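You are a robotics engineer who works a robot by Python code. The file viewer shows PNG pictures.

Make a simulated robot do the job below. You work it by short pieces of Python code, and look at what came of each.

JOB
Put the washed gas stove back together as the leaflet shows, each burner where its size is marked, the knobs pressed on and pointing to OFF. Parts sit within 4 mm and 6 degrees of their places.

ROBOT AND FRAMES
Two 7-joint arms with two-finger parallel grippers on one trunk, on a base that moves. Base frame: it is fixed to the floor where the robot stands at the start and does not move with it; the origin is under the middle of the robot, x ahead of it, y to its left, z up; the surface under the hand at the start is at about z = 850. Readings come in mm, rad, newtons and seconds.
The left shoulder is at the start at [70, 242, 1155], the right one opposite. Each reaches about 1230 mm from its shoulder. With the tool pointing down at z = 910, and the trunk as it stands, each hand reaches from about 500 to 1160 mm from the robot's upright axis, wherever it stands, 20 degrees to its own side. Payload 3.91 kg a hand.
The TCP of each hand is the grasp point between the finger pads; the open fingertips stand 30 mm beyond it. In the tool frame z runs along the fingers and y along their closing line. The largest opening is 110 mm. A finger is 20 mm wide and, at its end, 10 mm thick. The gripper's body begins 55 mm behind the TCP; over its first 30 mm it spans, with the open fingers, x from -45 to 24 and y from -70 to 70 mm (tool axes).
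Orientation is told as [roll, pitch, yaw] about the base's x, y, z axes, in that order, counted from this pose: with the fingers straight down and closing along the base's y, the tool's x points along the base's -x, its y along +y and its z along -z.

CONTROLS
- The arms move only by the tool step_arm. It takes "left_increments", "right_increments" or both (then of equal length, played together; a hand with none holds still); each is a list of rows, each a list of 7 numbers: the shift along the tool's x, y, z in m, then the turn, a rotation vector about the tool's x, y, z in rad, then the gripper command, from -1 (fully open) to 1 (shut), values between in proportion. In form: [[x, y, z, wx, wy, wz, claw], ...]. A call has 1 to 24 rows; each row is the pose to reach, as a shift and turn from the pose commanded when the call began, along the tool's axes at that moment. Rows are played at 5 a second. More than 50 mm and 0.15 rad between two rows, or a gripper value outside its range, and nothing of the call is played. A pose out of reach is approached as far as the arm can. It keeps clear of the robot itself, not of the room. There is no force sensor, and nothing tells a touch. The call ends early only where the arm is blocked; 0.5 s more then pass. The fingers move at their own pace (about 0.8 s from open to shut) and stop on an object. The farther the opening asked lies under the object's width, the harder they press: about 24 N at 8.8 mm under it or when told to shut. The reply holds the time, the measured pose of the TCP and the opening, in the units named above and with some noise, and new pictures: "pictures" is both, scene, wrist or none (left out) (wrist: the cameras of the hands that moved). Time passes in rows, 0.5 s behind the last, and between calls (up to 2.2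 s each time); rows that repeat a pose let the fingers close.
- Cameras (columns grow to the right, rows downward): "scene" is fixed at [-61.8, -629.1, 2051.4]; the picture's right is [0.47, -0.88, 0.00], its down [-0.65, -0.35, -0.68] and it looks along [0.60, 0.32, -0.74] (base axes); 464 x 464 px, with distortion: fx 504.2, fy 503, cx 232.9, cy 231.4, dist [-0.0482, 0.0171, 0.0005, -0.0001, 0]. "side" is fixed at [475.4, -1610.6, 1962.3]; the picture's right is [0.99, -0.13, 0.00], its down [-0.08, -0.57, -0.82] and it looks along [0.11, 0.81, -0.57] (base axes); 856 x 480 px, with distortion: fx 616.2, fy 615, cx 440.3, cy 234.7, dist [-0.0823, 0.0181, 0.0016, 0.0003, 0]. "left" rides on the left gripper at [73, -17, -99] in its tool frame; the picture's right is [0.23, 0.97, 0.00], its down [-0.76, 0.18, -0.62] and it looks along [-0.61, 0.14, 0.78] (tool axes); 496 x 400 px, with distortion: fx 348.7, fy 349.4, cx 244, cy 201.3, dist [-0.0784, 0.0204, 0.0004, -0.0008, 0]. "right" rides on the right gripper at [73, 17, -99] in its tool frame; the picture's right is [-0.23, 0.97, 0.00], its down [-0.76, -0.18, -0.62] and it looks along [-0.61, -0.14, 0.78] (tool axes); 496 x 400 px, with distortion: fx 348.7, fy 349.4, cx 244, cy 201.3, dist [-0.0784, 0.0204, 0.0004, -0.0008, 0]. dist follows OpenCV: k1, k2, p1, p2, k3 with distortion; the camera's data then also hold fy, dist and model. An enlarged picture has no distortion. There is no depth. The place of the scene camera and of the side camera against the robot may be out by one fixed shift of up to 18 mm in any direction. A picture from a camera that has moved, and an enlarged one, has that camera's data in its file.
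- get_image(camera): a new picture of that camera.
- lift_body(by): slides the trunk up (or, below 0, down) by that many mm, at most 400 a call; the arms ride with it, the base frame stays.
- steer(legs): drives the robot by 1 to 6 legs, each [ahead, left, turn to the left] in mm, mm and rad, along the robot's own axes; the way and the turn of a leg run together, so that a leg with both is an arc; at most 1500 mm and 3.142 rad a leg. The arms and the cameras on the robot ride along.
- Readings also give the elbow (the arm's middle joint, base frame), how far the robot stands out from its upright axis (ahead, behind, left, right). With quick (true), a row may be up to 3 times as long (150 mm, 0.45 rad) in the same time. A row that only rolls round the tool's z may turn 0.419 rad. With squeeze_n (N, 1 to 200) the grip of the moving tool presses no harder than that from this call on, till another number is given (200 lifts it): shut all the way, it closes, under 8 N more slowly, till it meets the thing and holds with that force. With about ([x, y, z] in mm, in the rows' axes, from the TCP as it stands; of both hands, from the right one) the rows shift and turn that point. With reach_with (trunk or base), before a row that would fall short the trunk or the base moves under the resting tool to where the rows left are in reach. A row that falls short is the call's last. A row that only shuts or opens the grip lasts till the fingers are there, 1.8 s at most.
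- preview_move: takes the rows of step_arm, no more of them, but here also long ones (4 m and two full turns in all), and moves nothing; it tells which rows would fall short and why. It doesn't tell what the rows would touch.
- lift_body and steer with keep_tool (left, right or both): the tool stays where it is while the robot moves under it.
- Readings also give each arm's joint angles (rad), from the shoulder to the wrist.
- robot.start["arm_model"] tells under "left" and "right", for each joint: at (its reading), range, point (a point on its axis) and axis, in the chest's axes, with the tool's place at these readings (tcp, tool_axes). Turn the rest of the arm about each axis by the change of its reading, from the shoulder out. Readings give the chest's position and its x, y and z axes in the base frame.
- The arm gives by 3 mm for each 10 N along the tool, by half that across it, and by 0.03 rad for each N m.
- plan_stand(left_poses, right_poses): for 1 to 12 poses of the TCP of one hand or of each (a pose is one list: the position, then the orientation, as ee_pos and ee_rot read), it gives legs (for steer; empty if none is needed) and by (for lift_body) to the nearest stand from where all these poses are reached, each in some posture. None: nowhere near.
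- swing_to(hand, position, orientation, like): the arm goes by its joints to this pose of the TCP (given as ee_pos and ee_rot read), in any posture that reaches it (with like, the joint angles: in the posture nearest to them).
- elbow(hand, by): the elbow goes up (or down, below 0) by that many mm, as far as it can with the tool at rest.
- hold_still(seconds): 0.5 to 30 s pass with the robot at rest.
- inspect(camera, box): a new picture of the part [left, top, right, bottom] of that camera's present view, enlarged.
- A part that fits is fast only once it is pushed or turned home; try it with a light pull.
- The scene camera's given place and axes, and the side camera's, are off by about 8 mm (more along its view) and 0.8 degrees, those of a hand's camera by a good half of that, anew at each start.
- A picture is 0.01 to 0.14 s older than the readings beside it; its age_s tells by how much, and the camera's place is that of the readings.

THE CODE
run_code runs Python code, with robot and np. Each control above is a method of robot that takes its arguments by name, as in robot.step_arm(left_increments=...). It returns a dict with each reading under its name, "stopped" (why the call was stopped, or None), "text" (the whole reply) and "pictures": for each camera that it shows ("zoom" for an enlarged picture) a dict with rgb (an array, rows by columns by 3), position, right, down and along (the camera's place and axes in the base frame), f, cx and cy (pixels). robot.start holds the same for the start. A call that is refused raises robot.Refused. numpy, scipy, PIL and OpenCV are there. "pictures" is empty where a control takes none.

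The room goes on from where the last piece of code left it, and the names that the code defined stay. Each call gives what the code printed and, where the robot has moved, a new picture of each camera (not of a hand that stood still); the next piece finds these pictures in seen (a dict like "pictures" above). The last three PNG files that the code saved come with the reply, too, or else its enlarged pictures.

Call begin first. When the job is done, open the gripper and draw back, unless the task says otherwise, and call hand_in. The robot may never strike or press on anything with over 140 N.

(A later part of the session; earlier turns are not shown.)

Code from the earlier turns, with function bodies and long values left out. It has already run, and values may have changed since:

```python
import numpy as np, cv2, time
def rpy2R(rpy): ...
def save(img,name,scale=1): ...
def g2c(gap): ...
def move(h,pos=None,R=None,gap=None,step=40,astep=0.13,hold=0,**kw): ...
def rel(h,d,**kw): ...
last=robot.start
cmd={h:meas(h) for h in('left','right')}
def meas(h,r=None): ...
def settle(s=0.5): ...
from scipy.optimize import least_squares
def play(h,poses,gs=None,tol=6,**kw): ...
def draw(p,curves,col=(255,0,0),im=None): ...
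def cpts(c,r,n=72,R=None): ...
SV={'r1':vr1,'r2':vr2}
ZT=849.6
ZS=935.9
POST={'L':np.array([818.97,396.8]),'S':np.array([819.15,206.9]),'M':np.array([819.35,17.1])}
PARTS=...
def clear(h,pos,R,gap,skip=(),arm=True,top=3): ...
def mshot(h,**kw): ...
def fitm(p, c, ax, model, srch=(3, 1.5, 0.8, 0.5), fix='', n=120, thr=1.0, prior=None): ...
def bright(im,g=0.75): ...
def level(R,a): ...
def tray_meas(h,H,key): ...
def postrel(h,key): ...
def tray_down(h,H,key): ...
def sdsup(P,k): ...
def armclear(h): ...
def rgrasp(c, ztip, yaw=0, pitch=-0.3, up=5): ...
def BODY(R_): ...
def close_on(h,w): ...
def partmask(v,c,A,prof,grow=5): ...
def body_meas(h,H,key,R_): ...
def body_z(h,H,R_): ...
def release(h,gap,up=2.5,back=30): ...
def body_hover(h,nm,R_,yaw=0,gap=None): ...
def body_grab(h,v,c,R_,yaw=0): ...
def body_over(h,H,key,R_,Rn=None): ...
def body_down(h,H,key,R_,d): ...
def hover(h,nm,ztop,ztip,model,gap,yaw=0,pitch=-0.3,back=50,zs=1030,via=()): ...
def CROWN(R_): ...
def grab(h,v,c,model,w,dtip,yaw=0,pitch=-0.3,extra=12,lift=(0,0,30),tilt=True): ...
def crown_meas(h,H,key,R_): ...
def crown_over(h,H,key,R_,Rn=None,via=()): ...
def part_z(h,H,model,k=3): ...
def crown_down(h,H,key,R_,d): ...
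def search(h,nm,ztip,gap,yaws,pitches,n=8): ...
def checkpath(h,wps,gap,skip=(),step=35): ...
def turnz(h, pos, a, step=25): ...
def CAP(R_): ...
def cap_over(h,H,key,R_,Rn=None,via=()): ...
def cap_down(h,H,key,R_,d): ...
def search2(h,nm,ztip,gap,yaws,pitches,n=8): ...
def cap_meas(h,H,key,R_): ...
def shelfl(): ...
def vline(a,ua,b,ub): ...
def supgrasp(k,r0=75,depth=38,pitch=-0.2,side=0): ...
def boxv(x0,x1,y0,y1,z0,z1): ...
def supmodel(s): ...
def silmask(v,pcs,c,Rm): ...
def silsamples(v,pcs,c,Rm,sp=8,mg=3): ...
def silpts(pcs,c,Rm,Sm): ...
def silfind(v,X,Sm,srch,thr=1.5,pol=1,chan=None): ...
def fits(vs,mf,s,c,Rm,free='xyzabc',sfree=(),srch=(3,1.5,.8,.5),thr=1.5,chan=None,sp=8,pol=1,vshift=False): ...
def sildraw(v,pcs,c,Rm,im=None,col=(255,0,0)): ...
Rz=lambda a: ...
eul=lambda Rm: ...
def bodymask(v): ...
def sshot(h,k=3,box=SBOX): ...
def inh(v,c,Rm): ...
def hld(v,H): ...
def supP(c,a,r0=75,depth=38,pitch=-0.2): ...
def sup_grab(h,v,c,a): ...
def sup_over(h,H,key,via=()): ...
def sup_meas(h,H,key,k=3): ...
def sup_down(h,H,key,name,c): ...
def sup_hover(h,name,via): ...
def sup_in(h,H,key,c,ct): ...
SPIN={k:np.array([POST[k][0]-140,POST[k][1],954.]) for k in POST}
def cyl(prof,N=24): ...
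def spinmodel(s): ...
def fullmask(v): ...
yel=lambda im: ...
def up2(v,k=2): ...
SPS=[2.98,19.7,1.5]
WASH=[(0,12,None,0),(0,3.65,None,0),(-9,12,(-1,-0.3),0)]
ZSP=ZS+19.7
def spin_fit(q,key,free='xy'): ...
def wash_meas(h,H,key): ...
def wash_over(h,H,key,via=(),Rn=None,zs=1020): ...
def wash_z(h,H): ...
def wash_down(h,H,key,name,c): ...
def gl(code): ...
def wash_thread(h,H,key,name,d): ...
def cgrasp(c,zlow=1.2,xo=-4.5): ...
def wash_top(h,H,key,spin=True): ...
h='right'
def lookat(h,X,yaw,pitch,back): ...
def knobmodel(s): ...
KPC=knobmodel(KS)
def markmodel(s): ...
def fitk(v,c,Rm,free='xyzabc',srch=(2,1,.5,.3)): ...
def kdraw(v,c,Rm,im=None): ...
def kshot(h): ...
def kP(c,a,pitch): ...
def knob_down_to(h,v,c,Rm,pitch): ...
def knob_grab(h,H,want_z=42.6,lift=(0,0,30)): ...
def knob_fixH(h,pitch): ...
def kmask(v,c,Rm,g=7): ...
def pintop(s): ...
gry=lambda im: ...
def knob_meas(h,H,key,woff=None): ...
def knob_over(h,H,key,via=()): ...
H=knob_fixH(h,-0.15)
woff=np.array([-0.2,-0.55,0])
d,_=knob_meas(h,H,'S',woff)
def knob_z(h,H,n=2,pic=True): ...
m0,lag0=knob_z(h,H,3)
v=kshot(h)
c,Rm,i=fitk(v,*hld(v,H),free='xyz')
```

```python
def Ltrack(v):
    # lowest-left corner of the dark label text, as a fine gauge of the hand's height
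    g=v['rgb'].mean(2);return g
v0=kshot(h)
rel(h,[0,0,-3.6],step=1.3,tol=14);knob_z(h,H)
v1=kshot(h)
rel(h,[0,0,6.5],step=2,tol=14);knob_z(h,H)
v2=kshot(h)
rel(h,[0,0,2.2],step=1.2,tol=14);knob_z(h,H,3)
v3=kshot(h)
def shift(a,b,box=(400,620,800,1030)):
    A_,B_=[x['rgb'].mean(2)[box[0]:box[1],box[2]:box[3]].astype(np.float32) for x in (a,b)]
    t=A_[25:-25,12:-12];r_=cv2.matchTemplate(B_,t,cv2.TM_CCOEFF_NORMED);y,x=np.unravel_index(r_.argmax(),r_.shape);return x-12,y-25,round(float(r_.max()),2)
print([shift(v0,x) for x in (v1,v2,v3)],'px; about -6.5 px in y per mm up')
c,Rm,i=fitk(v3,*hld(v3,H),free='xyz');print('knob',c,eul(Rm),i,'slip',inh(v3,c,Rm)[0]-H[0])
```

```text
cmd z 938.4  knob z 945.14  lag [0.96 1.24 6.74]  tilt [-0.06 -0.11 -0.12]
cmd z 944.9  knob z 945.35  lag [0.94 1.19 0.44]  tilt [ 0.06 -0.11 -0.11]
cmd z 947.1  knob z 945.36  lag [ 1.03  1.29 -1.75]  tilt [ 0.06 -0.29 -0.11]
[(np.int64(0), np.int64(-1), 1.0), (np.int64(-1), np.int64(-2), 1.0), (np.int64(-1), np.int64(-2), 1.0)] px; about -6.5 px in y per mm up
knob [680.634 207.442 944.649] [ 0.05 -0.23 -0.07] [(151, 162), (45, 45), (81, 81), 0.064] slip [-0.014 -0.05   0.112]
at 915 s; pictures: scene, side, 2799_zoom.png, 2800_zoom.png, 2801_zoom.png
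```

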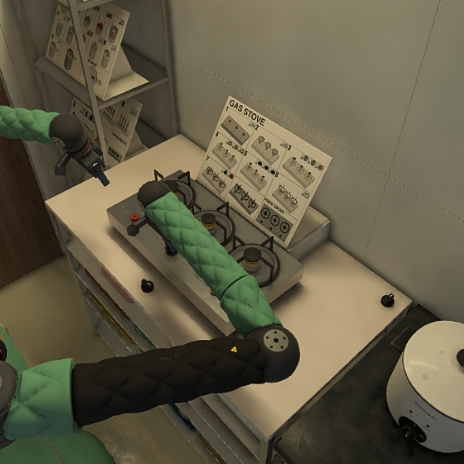

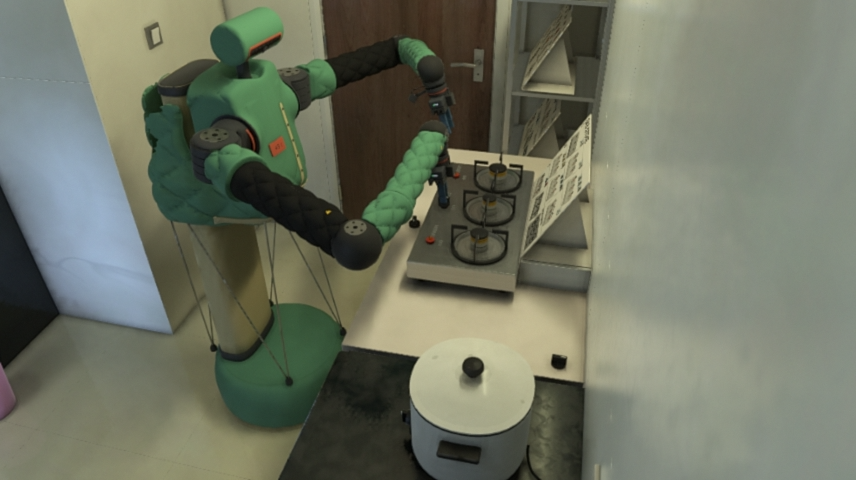

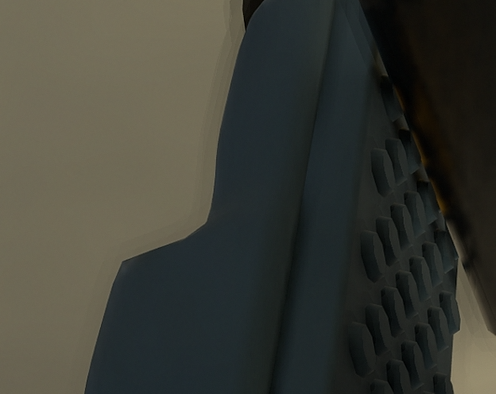

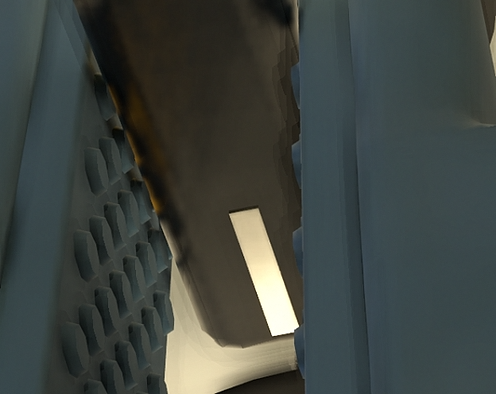

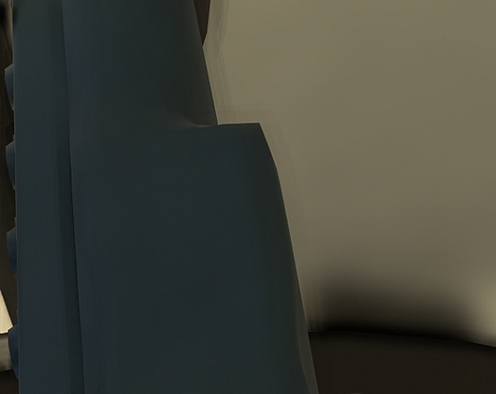

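```python
rel(h,[0,0,2.0],step=1.2,tol=14);knob_z(h,H,3)
v4=kshot(h);print(shift(v0,v4))
c,Rm,i=fitk(v4,*hld(v4,H),free='xyz');print('knob',c,eul(Rm),i,'slip',inh(v4,c,Rm)[0]-H[0]);save(bright(kdraw(v4,c,Rm),.6),'a.png')
```

```text
cmd z 949.1  knob z 948.52  lag [-0.14 -0.13 -0.59]  tilt [-0.   -0.23 -0.17]
(np.int64(-12), np.int64(-21), 0.98)
knob [679.534 206.926 948.183] [-0.05 -0.19 -0.12] [(153, 157), (47, 47), (81, 81), 0.062] slip [-0.121 -0.104  0.328]
at 917 s; pictures: scene, right, side, a.png
```

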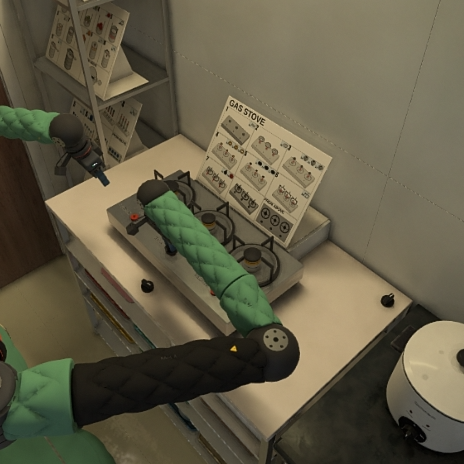

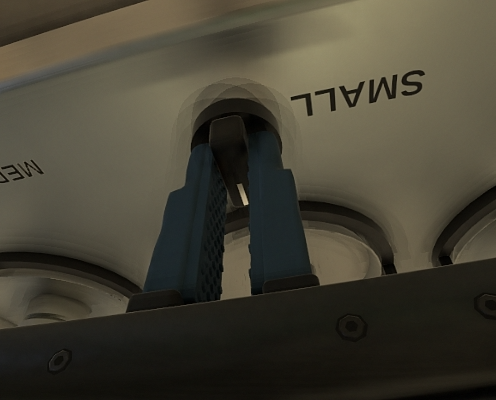

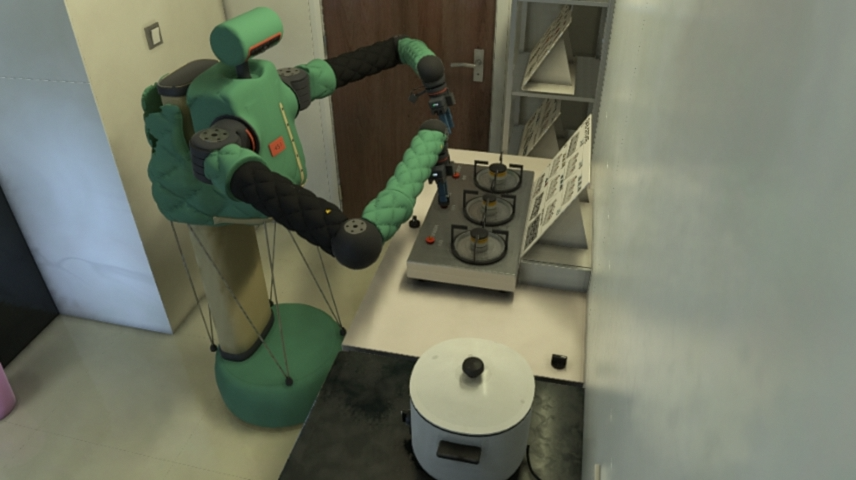

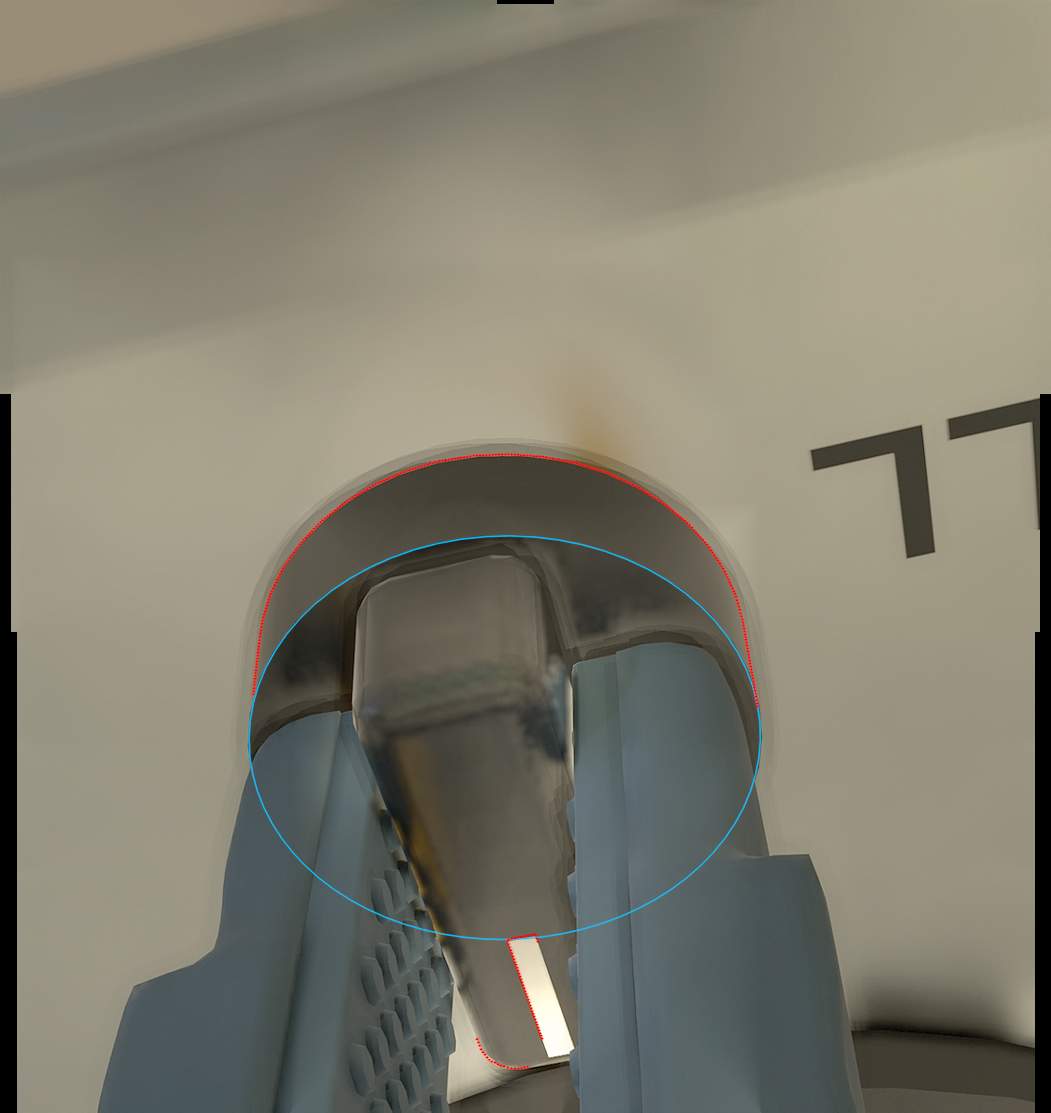

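```python
def gshot(h,box):
    p=robot.inspect(camera=h,box=list(box))['pictures']['zoom'];return cv2.GaussianBlur(p['rgb'].astype(np.float32).mean(2),(0,0),1.2)
def gshift(a,b):
    a=a-cv2.GaussianBlur(a,(0,0),15);b=b-cv2.GaussianBlur(b,(0,0),15)
    t=a[60:-60,60:-60];r_=cv2.matchTemplate(b,t,cv2.TM_CCOEFF_NORMED);y,x=np.unravel_index(r_.argmax(),r_.shape)
    f_=lambda l,c_,r: .5*(l-r)/(l-2*c_+r)
    return np.array([x-60+f_(*r_[y,x-1:x+2]),y-60+f_(*r_[y-1:y+2,x])]).round(1)
GB=(280,70,363,137)
def step(dz,tag=''):
    rel(h,[0,0,dz],step=1.3,tol=16);settle();P,R=meas(h);cc=cmd[h][0]+cmd[h][1]@H[0];m=P+R@H[0];s_=gshift(g0,gshot(h,GB))
    print('%s cmd %.1f read %.1f  px %s -> z %.2f pitch %.2f'%(tag,cc[2],m[2],s_,948.3-s_[1]/6.5,eul(R@H[1])[1]))
g0=gshot(h,GB)
for k in range(3): step(-1.2,'down')
for k in range(3): step(1.2,'up  ')
```

```text
down cmd 947.9 read 947.4  px [2.2 5.8] -> z 947.41 pitch -0.23
down cmd 946.7 read 946.0  px [ 3.8 12.4] -> z 946.39 pitch -0.11
down cmd 945.5 read 945.6  px [ 4.3 15.5] -> z 945.92 pitch -0.11
up   cmd 946.7 read 946.1  px [ 8.7 13.1] -> z 946.28 pitch -0.11
up   cmd 947.9 read 947.1  px [ 2.8 -2.2] -> z 948.64 pitch -0.11
up   cmd 949.1 read 947.6  px [2.6 2.2] -> z 947.96 pitch -0.17
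at 923 s; pictures: scene, side, 2833_zoom.png, 2836_zoom.png, 2839_zoom.png
```

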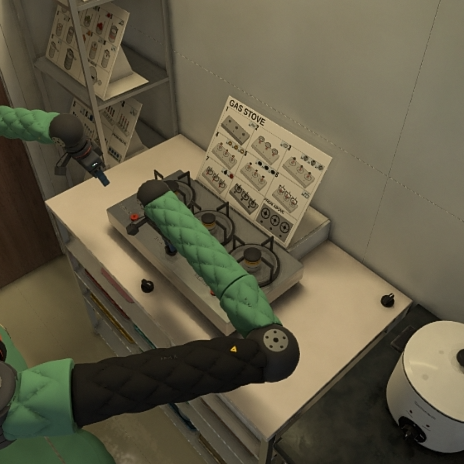

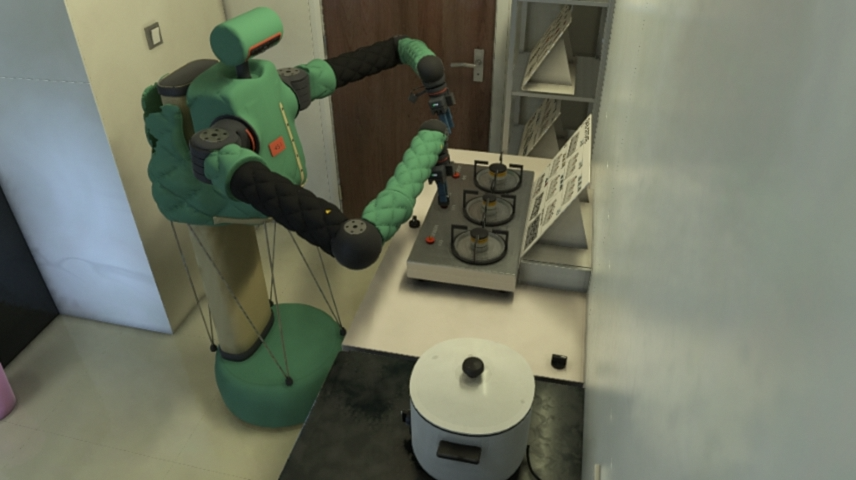

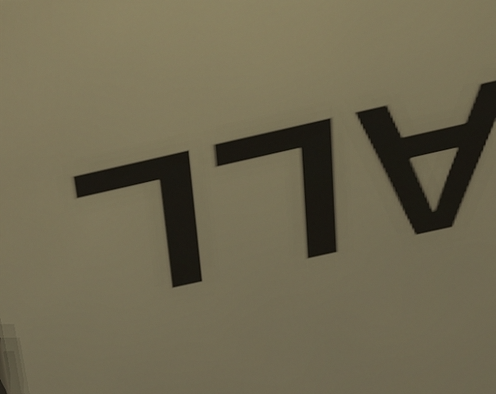

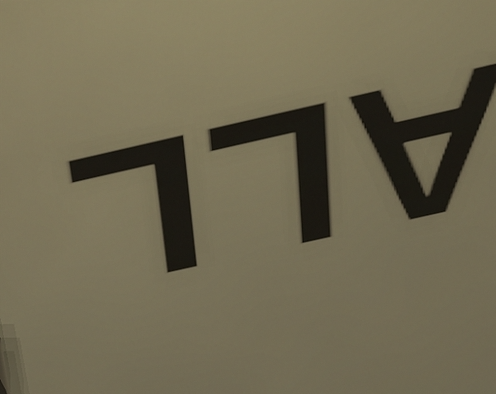

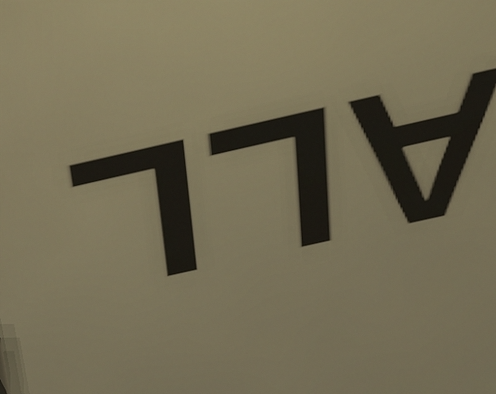

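```python
step(-3.6,'down');step(-2.5,'press');step(-3,'press');step(-3,'press');step(-2.5,'press')
step(5.5,'ease');step(5.5,'ease')
for k in range(3): step(1.2,'up  ')
```

```text
down cmd 945.5 read 946.8  px [ 7.7 12.7] -> z 946.35 pitch -0.17
press cmd 943.0 read 944.6  px [15.4 22. ] -> z 944.92 pitch -0.11
press cmd 940.0 read 944.6  px [13.  23.7] -> z 944.65 pitch -0.23
press cmd 937.0 read 944.6  px [12.4 23.3] -> z 944.72 pitch -0.34
press cmd 934.5 read 944.3  px [12.3 23.3] -> z 944.72 pitch -0.34
ease cmd 940.0 read 944.4  px [12.9 21.8] -> z 944.95 pitch -0.29
ease cmd 945.5 read 945.1  px [14.2 12.1] -> z 946.44 pitch -0.11
up   cmd 946.7 read 944.2  px [11.4  8.2] -> z 947.04 pitch -0.06
up   cmd 947.9 read 947.4  px [ 2.9 -0.5] -> z 948.38 pitch -0.11
up   cmd 949.1 read 948.6  px [-1.9 -3.7] -> z 948.87 pitch -0.11
at 936 s; pictures: scene, side, 2864_zoom.png, 2867_zoom.png, 2870_zoom.png
```

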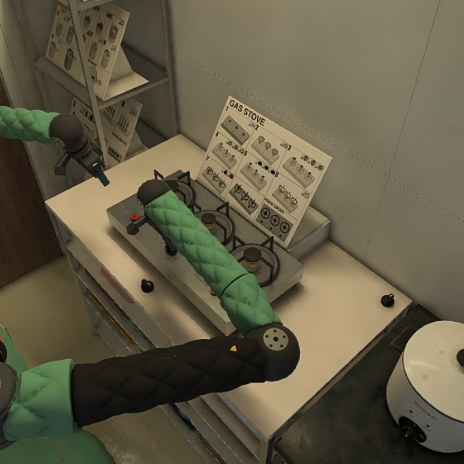

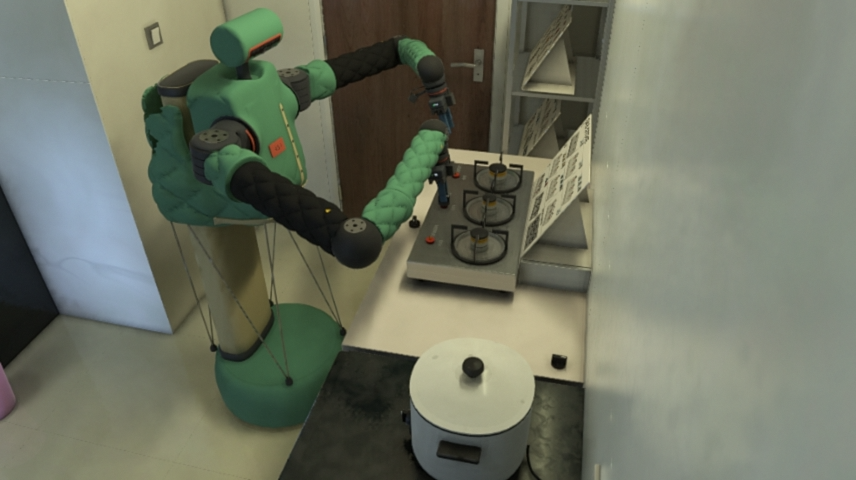

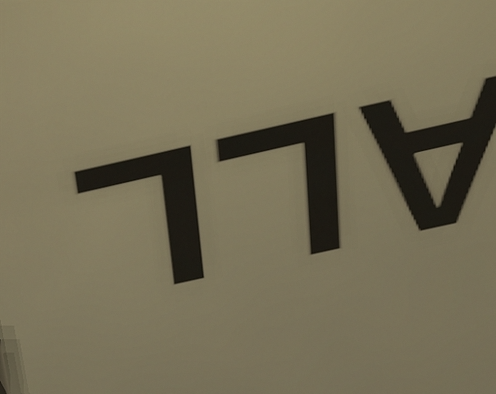

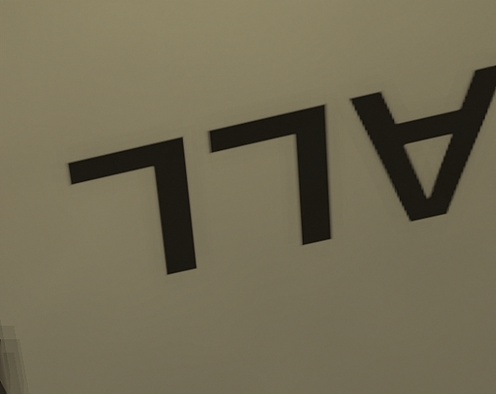

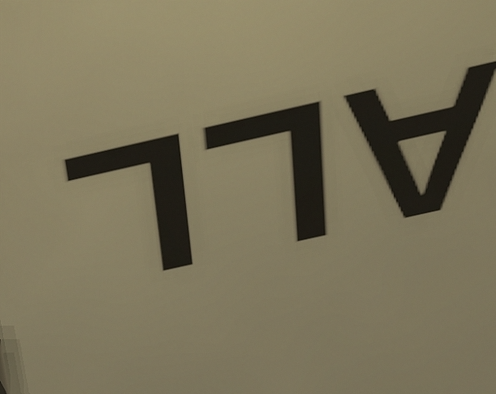

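```python
X=np.array([680,207,950.])
for yaw,pt in ((-.8,-.75),(-.7,-.75),(-.9,-.8),(-.5,-.75)):
    Rv=rpy2R([0,pt,yaw]);dirn=Rv@(np.array([0,0,45.])-[73,-17,-99]);dirn/=np.linalg.norm(dirn)
    Pv=X-dirn*350-Rv@np.array([73,-17,-99.]);print(yaw,pt,Pv.round(0),np.degrees(np.arcsin(-dirn[2])).round(1),clear('left',Pv,Rv,80))
```

```text
-0.8 -0.75 [ 522.  341. 1047.] 20.0 ([(105.1, 'fing', 'stove'), (127.3, 'fing', 'redC'), (129.1, 'fing', 'spinL')], (array([ 0.66,  0.78, -0.47,  2.51, -1.98,  1.6 , -2.72]), np.float64(4.44)))
-0.7 -0.75 [ 510.  325. 1047.] 20.0 ([(115.3, 'fing', 'stove'), (142.6, 'fing', 'redC'), (145.0, 'fing', 'spinL')], (array([ 0.72,  0.71, -0.54,  2.51, -2.06,  1.69, -2.59]), np.float64(6.19)))
-0.9 -0.8 [ 534.  360. 1037.] 17.2 ([(88.7, 'fing', 'stove'), (107.8, 'fing', 'redC'), (109.5, 'fing', 'spinL')], (array([ 0.58,  0.91, -0.44,  2.51, -1.92,  1.39, -2.86]), np.float64(2.93)))
-0.5 -0.75 [ 490.  288. 1047.] 20.0 ([(134.7, 'fing', 'stove'), (135.1, 'fore', 'stove'), (167.3, 'fing', 'knobC')], (array([ 0.86,  0.57, -0.73,  2.51, -2.23,  1.9 , -2.28]), np.float64(8.21)))
at 936 s; pictures: none, as the robot has not moved
```

```python
rel(h,[0,0,-5],step=1.5,tol=16);rel(h,[0,0,-7.5],step=1.5,tol=16);knob_z(h,H,2)
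rel(h,[0,0,7.6],step=2,tol=16);knob_z(h,H,1)
play(h,[cmd[h]]*4,[g2c(g) for g in (12,16,22,22)]);rel(h,[0,0,1.5],step=2)
v=kshot(h);c0,R0k,i=fitk(v,*hld(v,H),free='xyzc');print('released',c0,eul(R0k),i,inh(v,c0,R0k)[0]);H1=inh(v,c0,R0k)
play(h,[cmd[h]]*12,[g2c(17)]+[1.0]*11,squeeze_n=2);print('gap',last[h+'_finger_gap'])
v=kshot(h);c1,R1k,i=fitk(v,*hld(v,H1),free='xyz');print('pinched',c1,i,inh(v,c1,R1k)[0]);H1=inh(v,c1,R1k)
rel(h,[0,0,5],step=1.3)
v=kshot(h)
for nm,cc in (('if carried',hld(v,H1)[0]),('if stayed',c1)):
    c2,R2k,i=fitk(v,cc,R1k,free='xyz');print(nm,c2,i,inh(v,c2,R2k)[0])
save(bright(kdraw(v,c2,R2k),.6),'a.png')
```

```text
cmd z 936.6  knob z 943.57  lag [ 1.02 -0.24  6.96]  tilt [ 0.23 -0.46 -0.14]
cmd z 944.2  knob z 943.05  lag [ 0.4  -0.4  -1.16]  tilt [ 0.06 -0.17  0.01]
released [679.221 206.369 943.411] [-0.04 -0.03  0.03] [(172, 183), (99, 99), (71, 71), 0.05] [ 2.567  0.496 43.454]
gap 12.7
pinched [679.058 206.212 943.55 ] [(152, 166), (63, 63), (81, 81), 0.056] [ 2.773 -0.066 43.187]
if carried [680.095 205.706 948.308] [(127, 163), (63, 63), (80, 80), 0.069] [ 2.653 -0.018 43.4  ]
if stayed [681.748 205.613 943.023] [(118, 172), (1, 60), (11, 80), 0.093] [ 1.805 -0.097 48.872]
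at 950 s; pictures: scene, side, a.png
```

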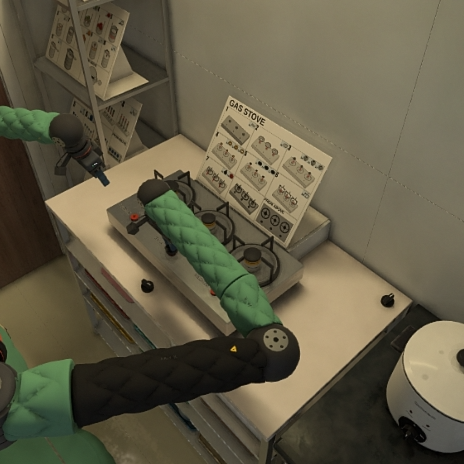

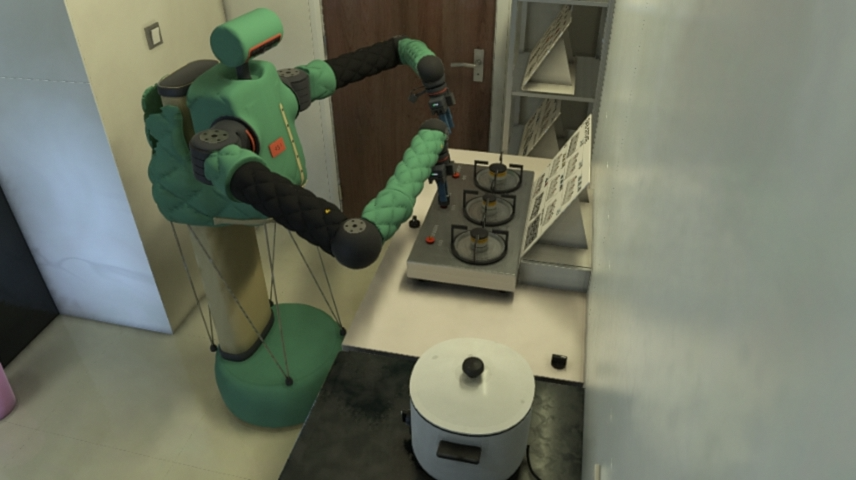

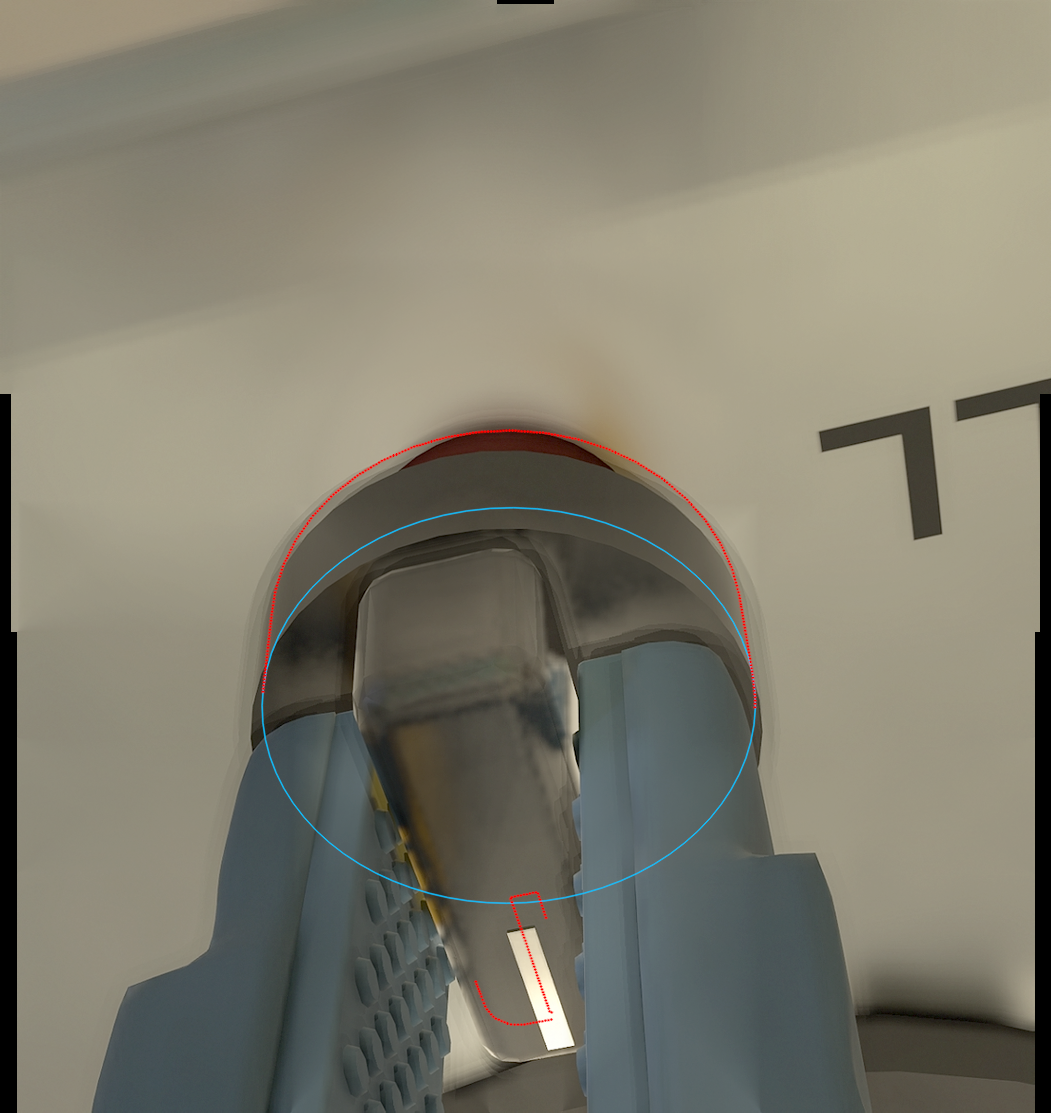

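```python
rel(h,[0,0,-5.5],step=1.3,tol=10)
play(h,[cmd[h]]*5,[g2c(g) for g in (14,18,24,24,24)]);play(h,[cmd[h]]*2,[g2c(24)]*2,squeeze_n=200);print(last[h+'_finger_gap'])
rel(h,[0,0,20],step=5);rel(h,[-10,0,15],step=10,gap=50)
v=kshot(h);c0,R0k,i=fitk(v,[679.6,206.5,944.7],np.eye(3));print('resting',c0,eul(R0k),i);save(bright(kdraw(v,c0,R0k),.6),'b.png')
Rv=rpy2R([0,-0.55,0]);p_=np.array([850,200,1085.])
wps=[([680,205,1110],Rv),([780,200,1110],Rv),(p_,Rv)]
cp=checkpath(h,wps,100,skip=('redB','spinS'));print(cp);assert cp[0][0]>20
for a_,b_ in wps: move(h,a_,b_,gap=100,step=22)
v=mshot(h,box=(110,70,380,270),k=6);SV['leaf8']=v;save(bright(v['rgb'][::-1,::-1].copy()),'a.png')
```

```text
23.7
resting [679.981 206.58  944.625] [ 0.1  -0.32  0.16] [(254, 267), (88, 88), (63, 70), 0.04]
[(59.3, 'fing', 'supB'), (60.9, 'fing', 'supB'), (66.7, 'fing', 'supB')]
at 960 s; pictures: scene, right, side, b.png, a.png
```

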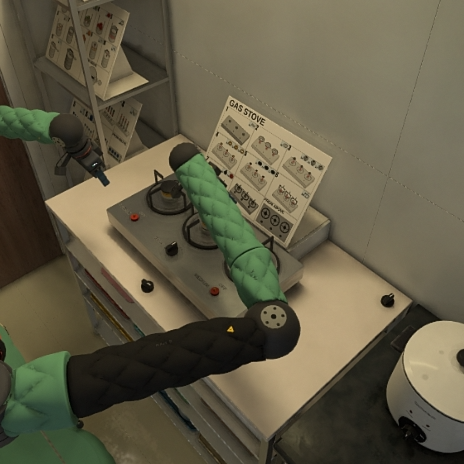

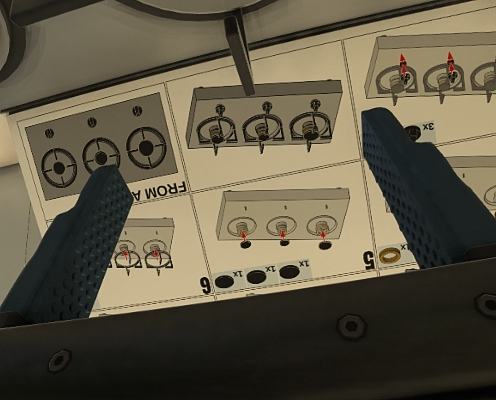

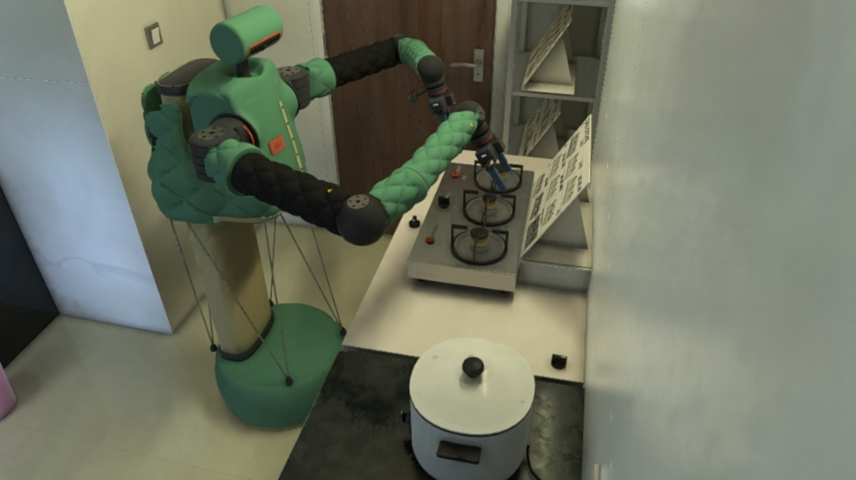

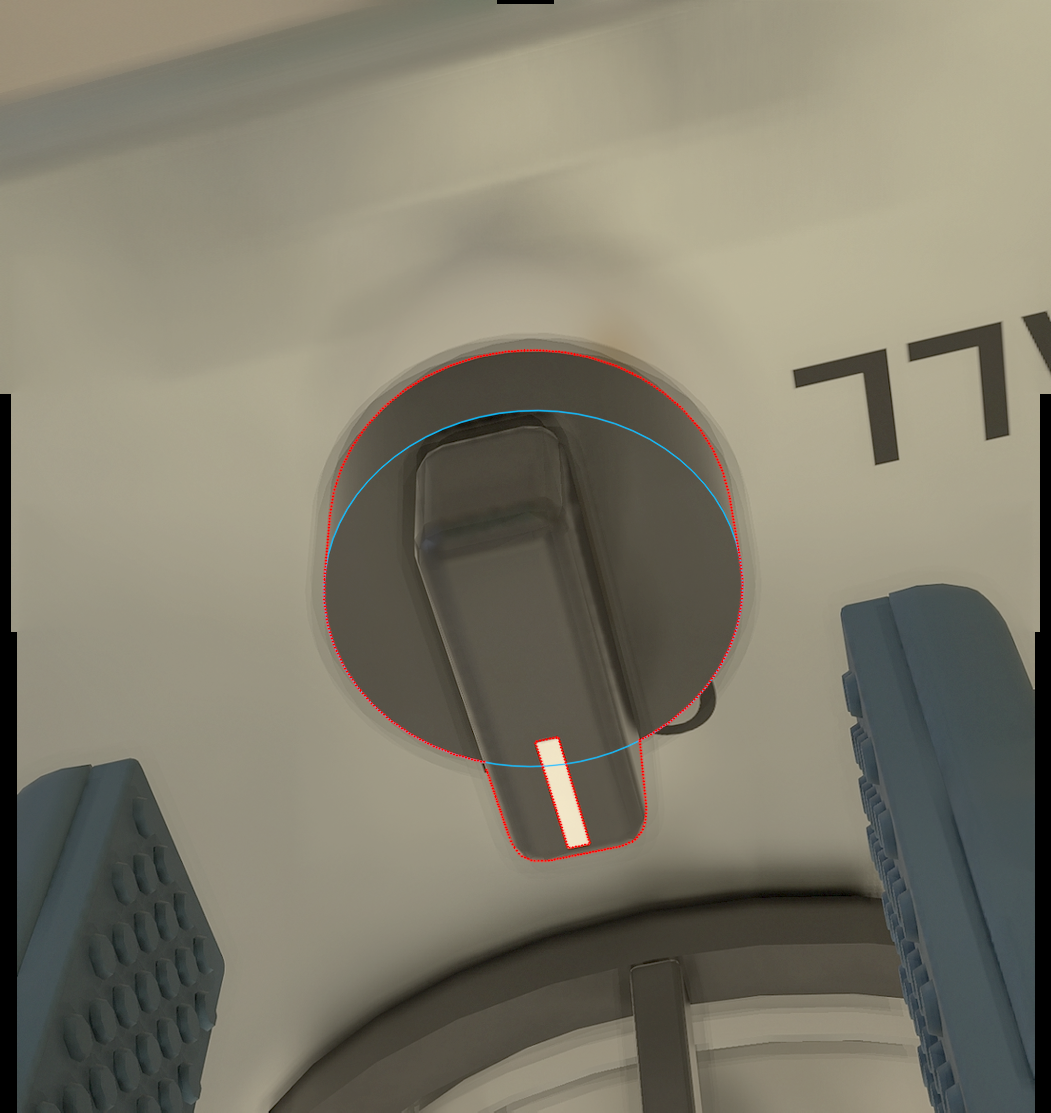

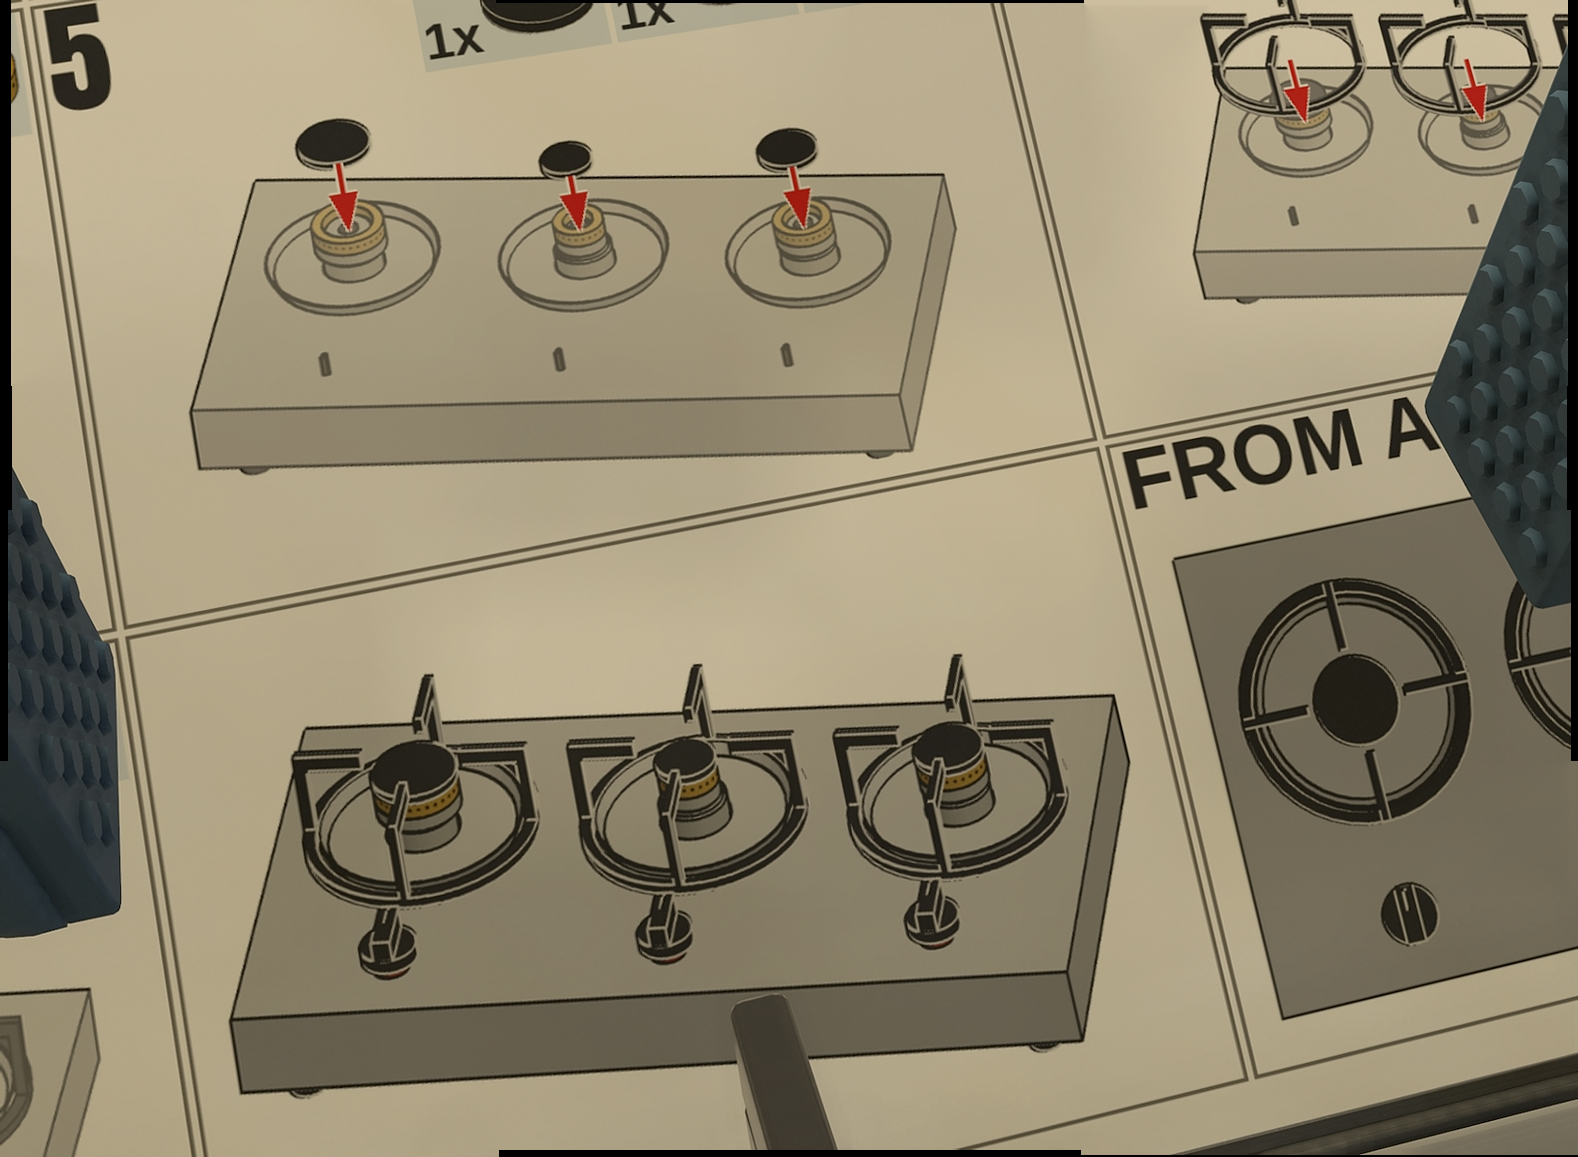

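```python
im=bright(SV['leaf8']['rgb'][::-1,::-1].copy())
zt=ZS+69.7
pts=[((934.5,497,ZS),(304,728)),((934.5,-83,ZS),(1114,695)),((634.5,-83,ZS),(1067,971)),((634.5,497,ZS),(230,1019)),
((819.3,477,zt),(293,756)),((819.3,287,zt),(567,742)),((819.3,97,zt),(834,731)),((819.3,-63,zt),(1053,721)),((819.3,317,zt),(526,744)),((819.3,127,zt),(793,733)),
((899.3,397,zt),(430,675)),((899.3,207,zt),(698,665)),((899.3,17,zt),(958,655))]
X3=np.array([p[0] for p in pts],float)-[780,200,950];U2=np.array([p[1] for p in pts],float)
def pr(x,X): Xh=np.c_[X,np.ones(len(X))];M=np.r_[x,1].reshape(3,4);y=Xh@M.T;return y[:,:2]/y[:,2:]
A_=np.linalg.lstsq(np.c_[X3,np.ones(len(X3))],U2,rcond=None)[0].T
r_=least_squares(lambda x:(pr(x,X3)-U2).ravel(),np.r_[A_.ravel(),0,0,0],x_scale=np.r_[np.ones(8),1e-3*np.ones(3)]);print(np.abs(r_.fun).max(),r_.fun.std())
K=5;tiles=[]
for key in 'LSM':
    b=np.r_[679.5,POST[key][1],ZS];c_=pr(r_.x,(b+[0,0,15]-[780,200,950])[None])[0].astype(int);x0,y0=c_[0]-50,c_[1]-55
    t=cv2.resize(im[y0:y0+110,x0:x0+100],None,fx=K,fy=K,interpolation=cv2.INTER_CUBIC);t0=t.copy()
    for zz,rr,col in ((0,12,(255,0,255)),(9,19,(0,255,0)),(19.4,19,(0,255,255))):
        uv=(pr(r_.x,cpts(b+[0,0,zz],rr)-[780,200,950])-[x0,y0]+.5)*K-.5;cv2.polylines(t,[uv.astype(np.int32)],True,col,1,cv2.LINE_AA)
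    uv=(pr(r_.x,b+np.array([[-18.5,-6.5,35.5],[18.5,-6.5,35.5],[18.5,6.5,35.5],[-18.5,6.5,35.5]])-[780,200,950])-[x0,y0]+.5)*K-.5;cv2.polylines(t,[uv.astype(np.int32)],True,(255,255,0),1,cv2.LINE_AA)
    tiles.append(np.vstack([t0,t]))
save(np.hstack(tiles),'a.png')
```

```text
1.3882422233641591 0.6223670949922508
at 960 s; pictures: a.png
```

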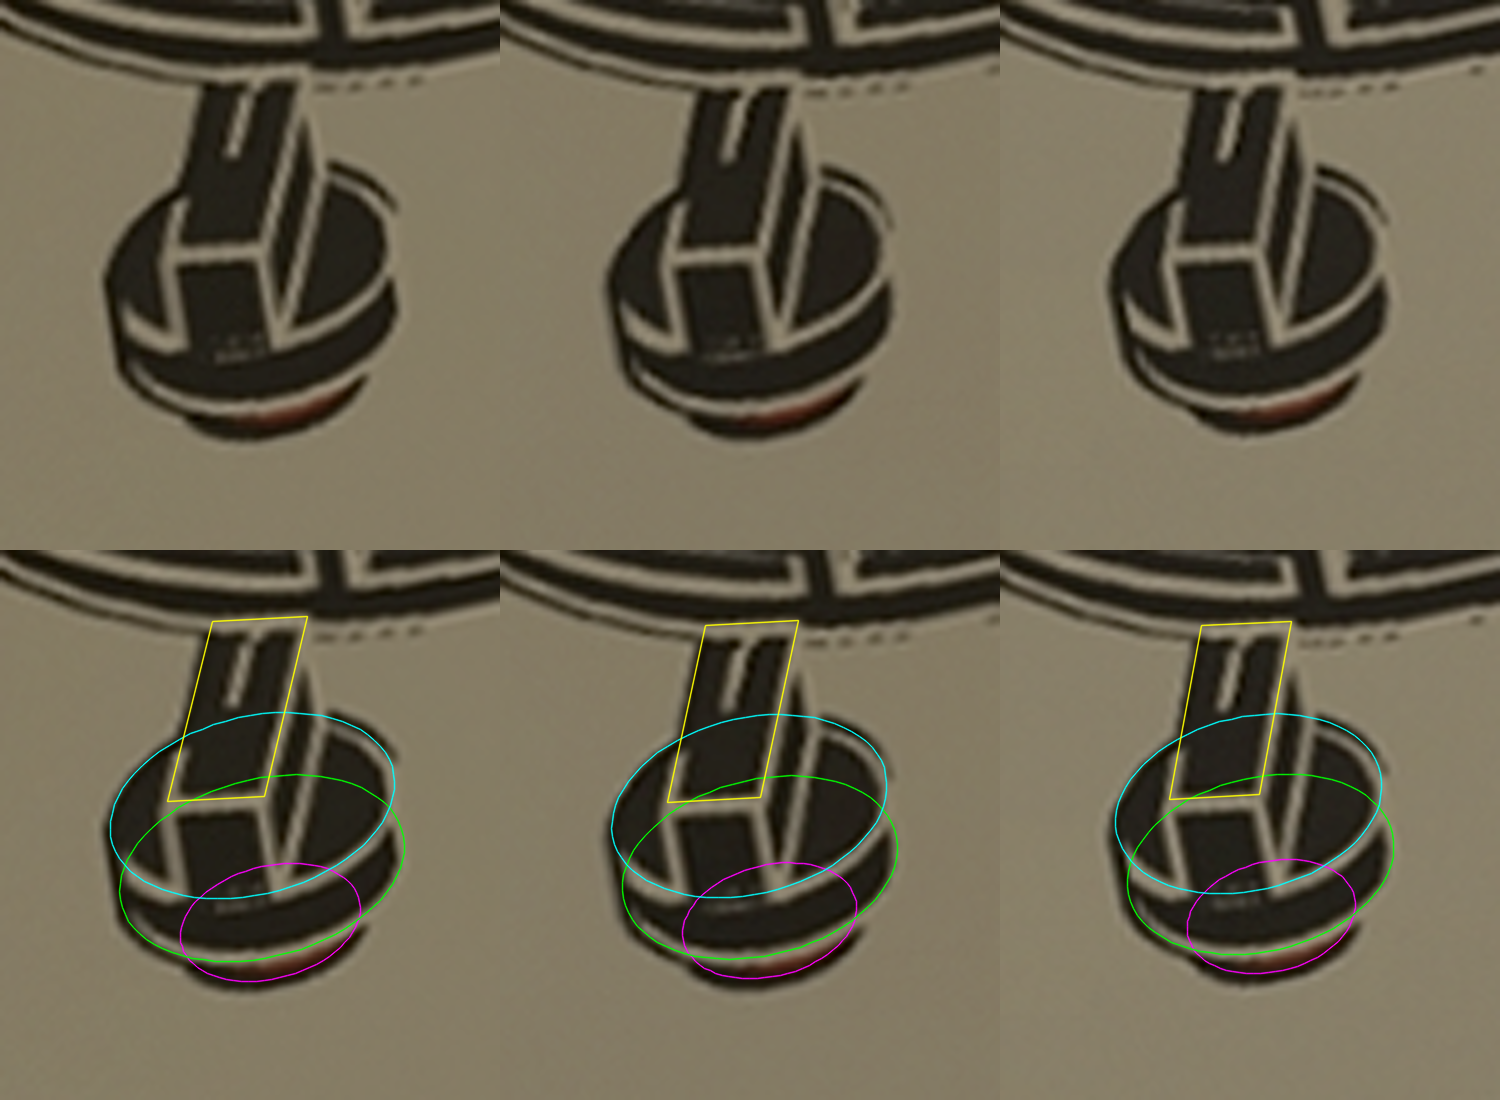

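```python
PARTS['knobA']=(tuple(SPIN['S'][:2]),19,ZS+36)
kc=np.r_[PARTS['knobB'][0],ZT];P,R=kP(kc,0,-0.22);print(P,clear(h,P,R,28,skip=('knobB',)))
wps=[([740,150,1120],Rv),([720,-100,1110],R),([850,-260,1080],R),([1000,-290,1030],R),(P-60*R[:,2],R),(P-40*R[:,2],R),(P,R)]
cp=checkpath(h,wps,40,skip=('knobB',));print(cp);assert cp[0][0]>18
for a_,b_ in wps[:-1]:
    move(h,a_,b_,gap=50,step=22);ac=armclear(h);print(ac);assert ac[0][0][0]>15
v=kshot(h);c,Rm,i=fitk(v,kc,np.eye(3),free='xyc',srch=(4,3,2,1));c,Rm,i=fitk(v,c,Rm,free='xyzc');print(c,eul(Rm),i);save(bright(kdraw(v,c,Rm),.6),'a.png')
```

```text
[1065.018 -295.     892.679] ([(32.4, 'fore', 'handle'), (33.1, 'body', 'wall'), (40.4, 'body', 'handle')], (array([ 1.36,  0.66, -1.33,  0.86,  1.34, -1.33,  0.18]), np.float64(0.0)))
[(32.4, 'fore', 'handle'), (33.5, 'body', 'handle'), (35.5, 'body', 'handle')]
([(219.6, 'supA'), (234.6, 'supB')], array([ 541., -336., 1197.]))
([(254.8, 'supA'), (285.9, 'stove')], array([ 391., -495., 1174.]))
([(178.6, 'pot'), (197.5, 'handle')], array([ 377., -501., 1159.]))
([(100.2, 'pot'), (109.1, 'wall')], array([ 473., -421., 1140.]))
([(51.6, 'handle'), (56.3, 'wall')], array([ 509., -377., 1107.]))
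([(43.6, 'handle'), (52.7, 'wall')], array([ 512., -372., 1106.]))
[1070.098 -293.487  849.904] [ 0.    0.   -3.98] [(258, 268), (86, 86), (52, 52), 0.033]
at 973 s; pictures: scene, right, side, a.png
```

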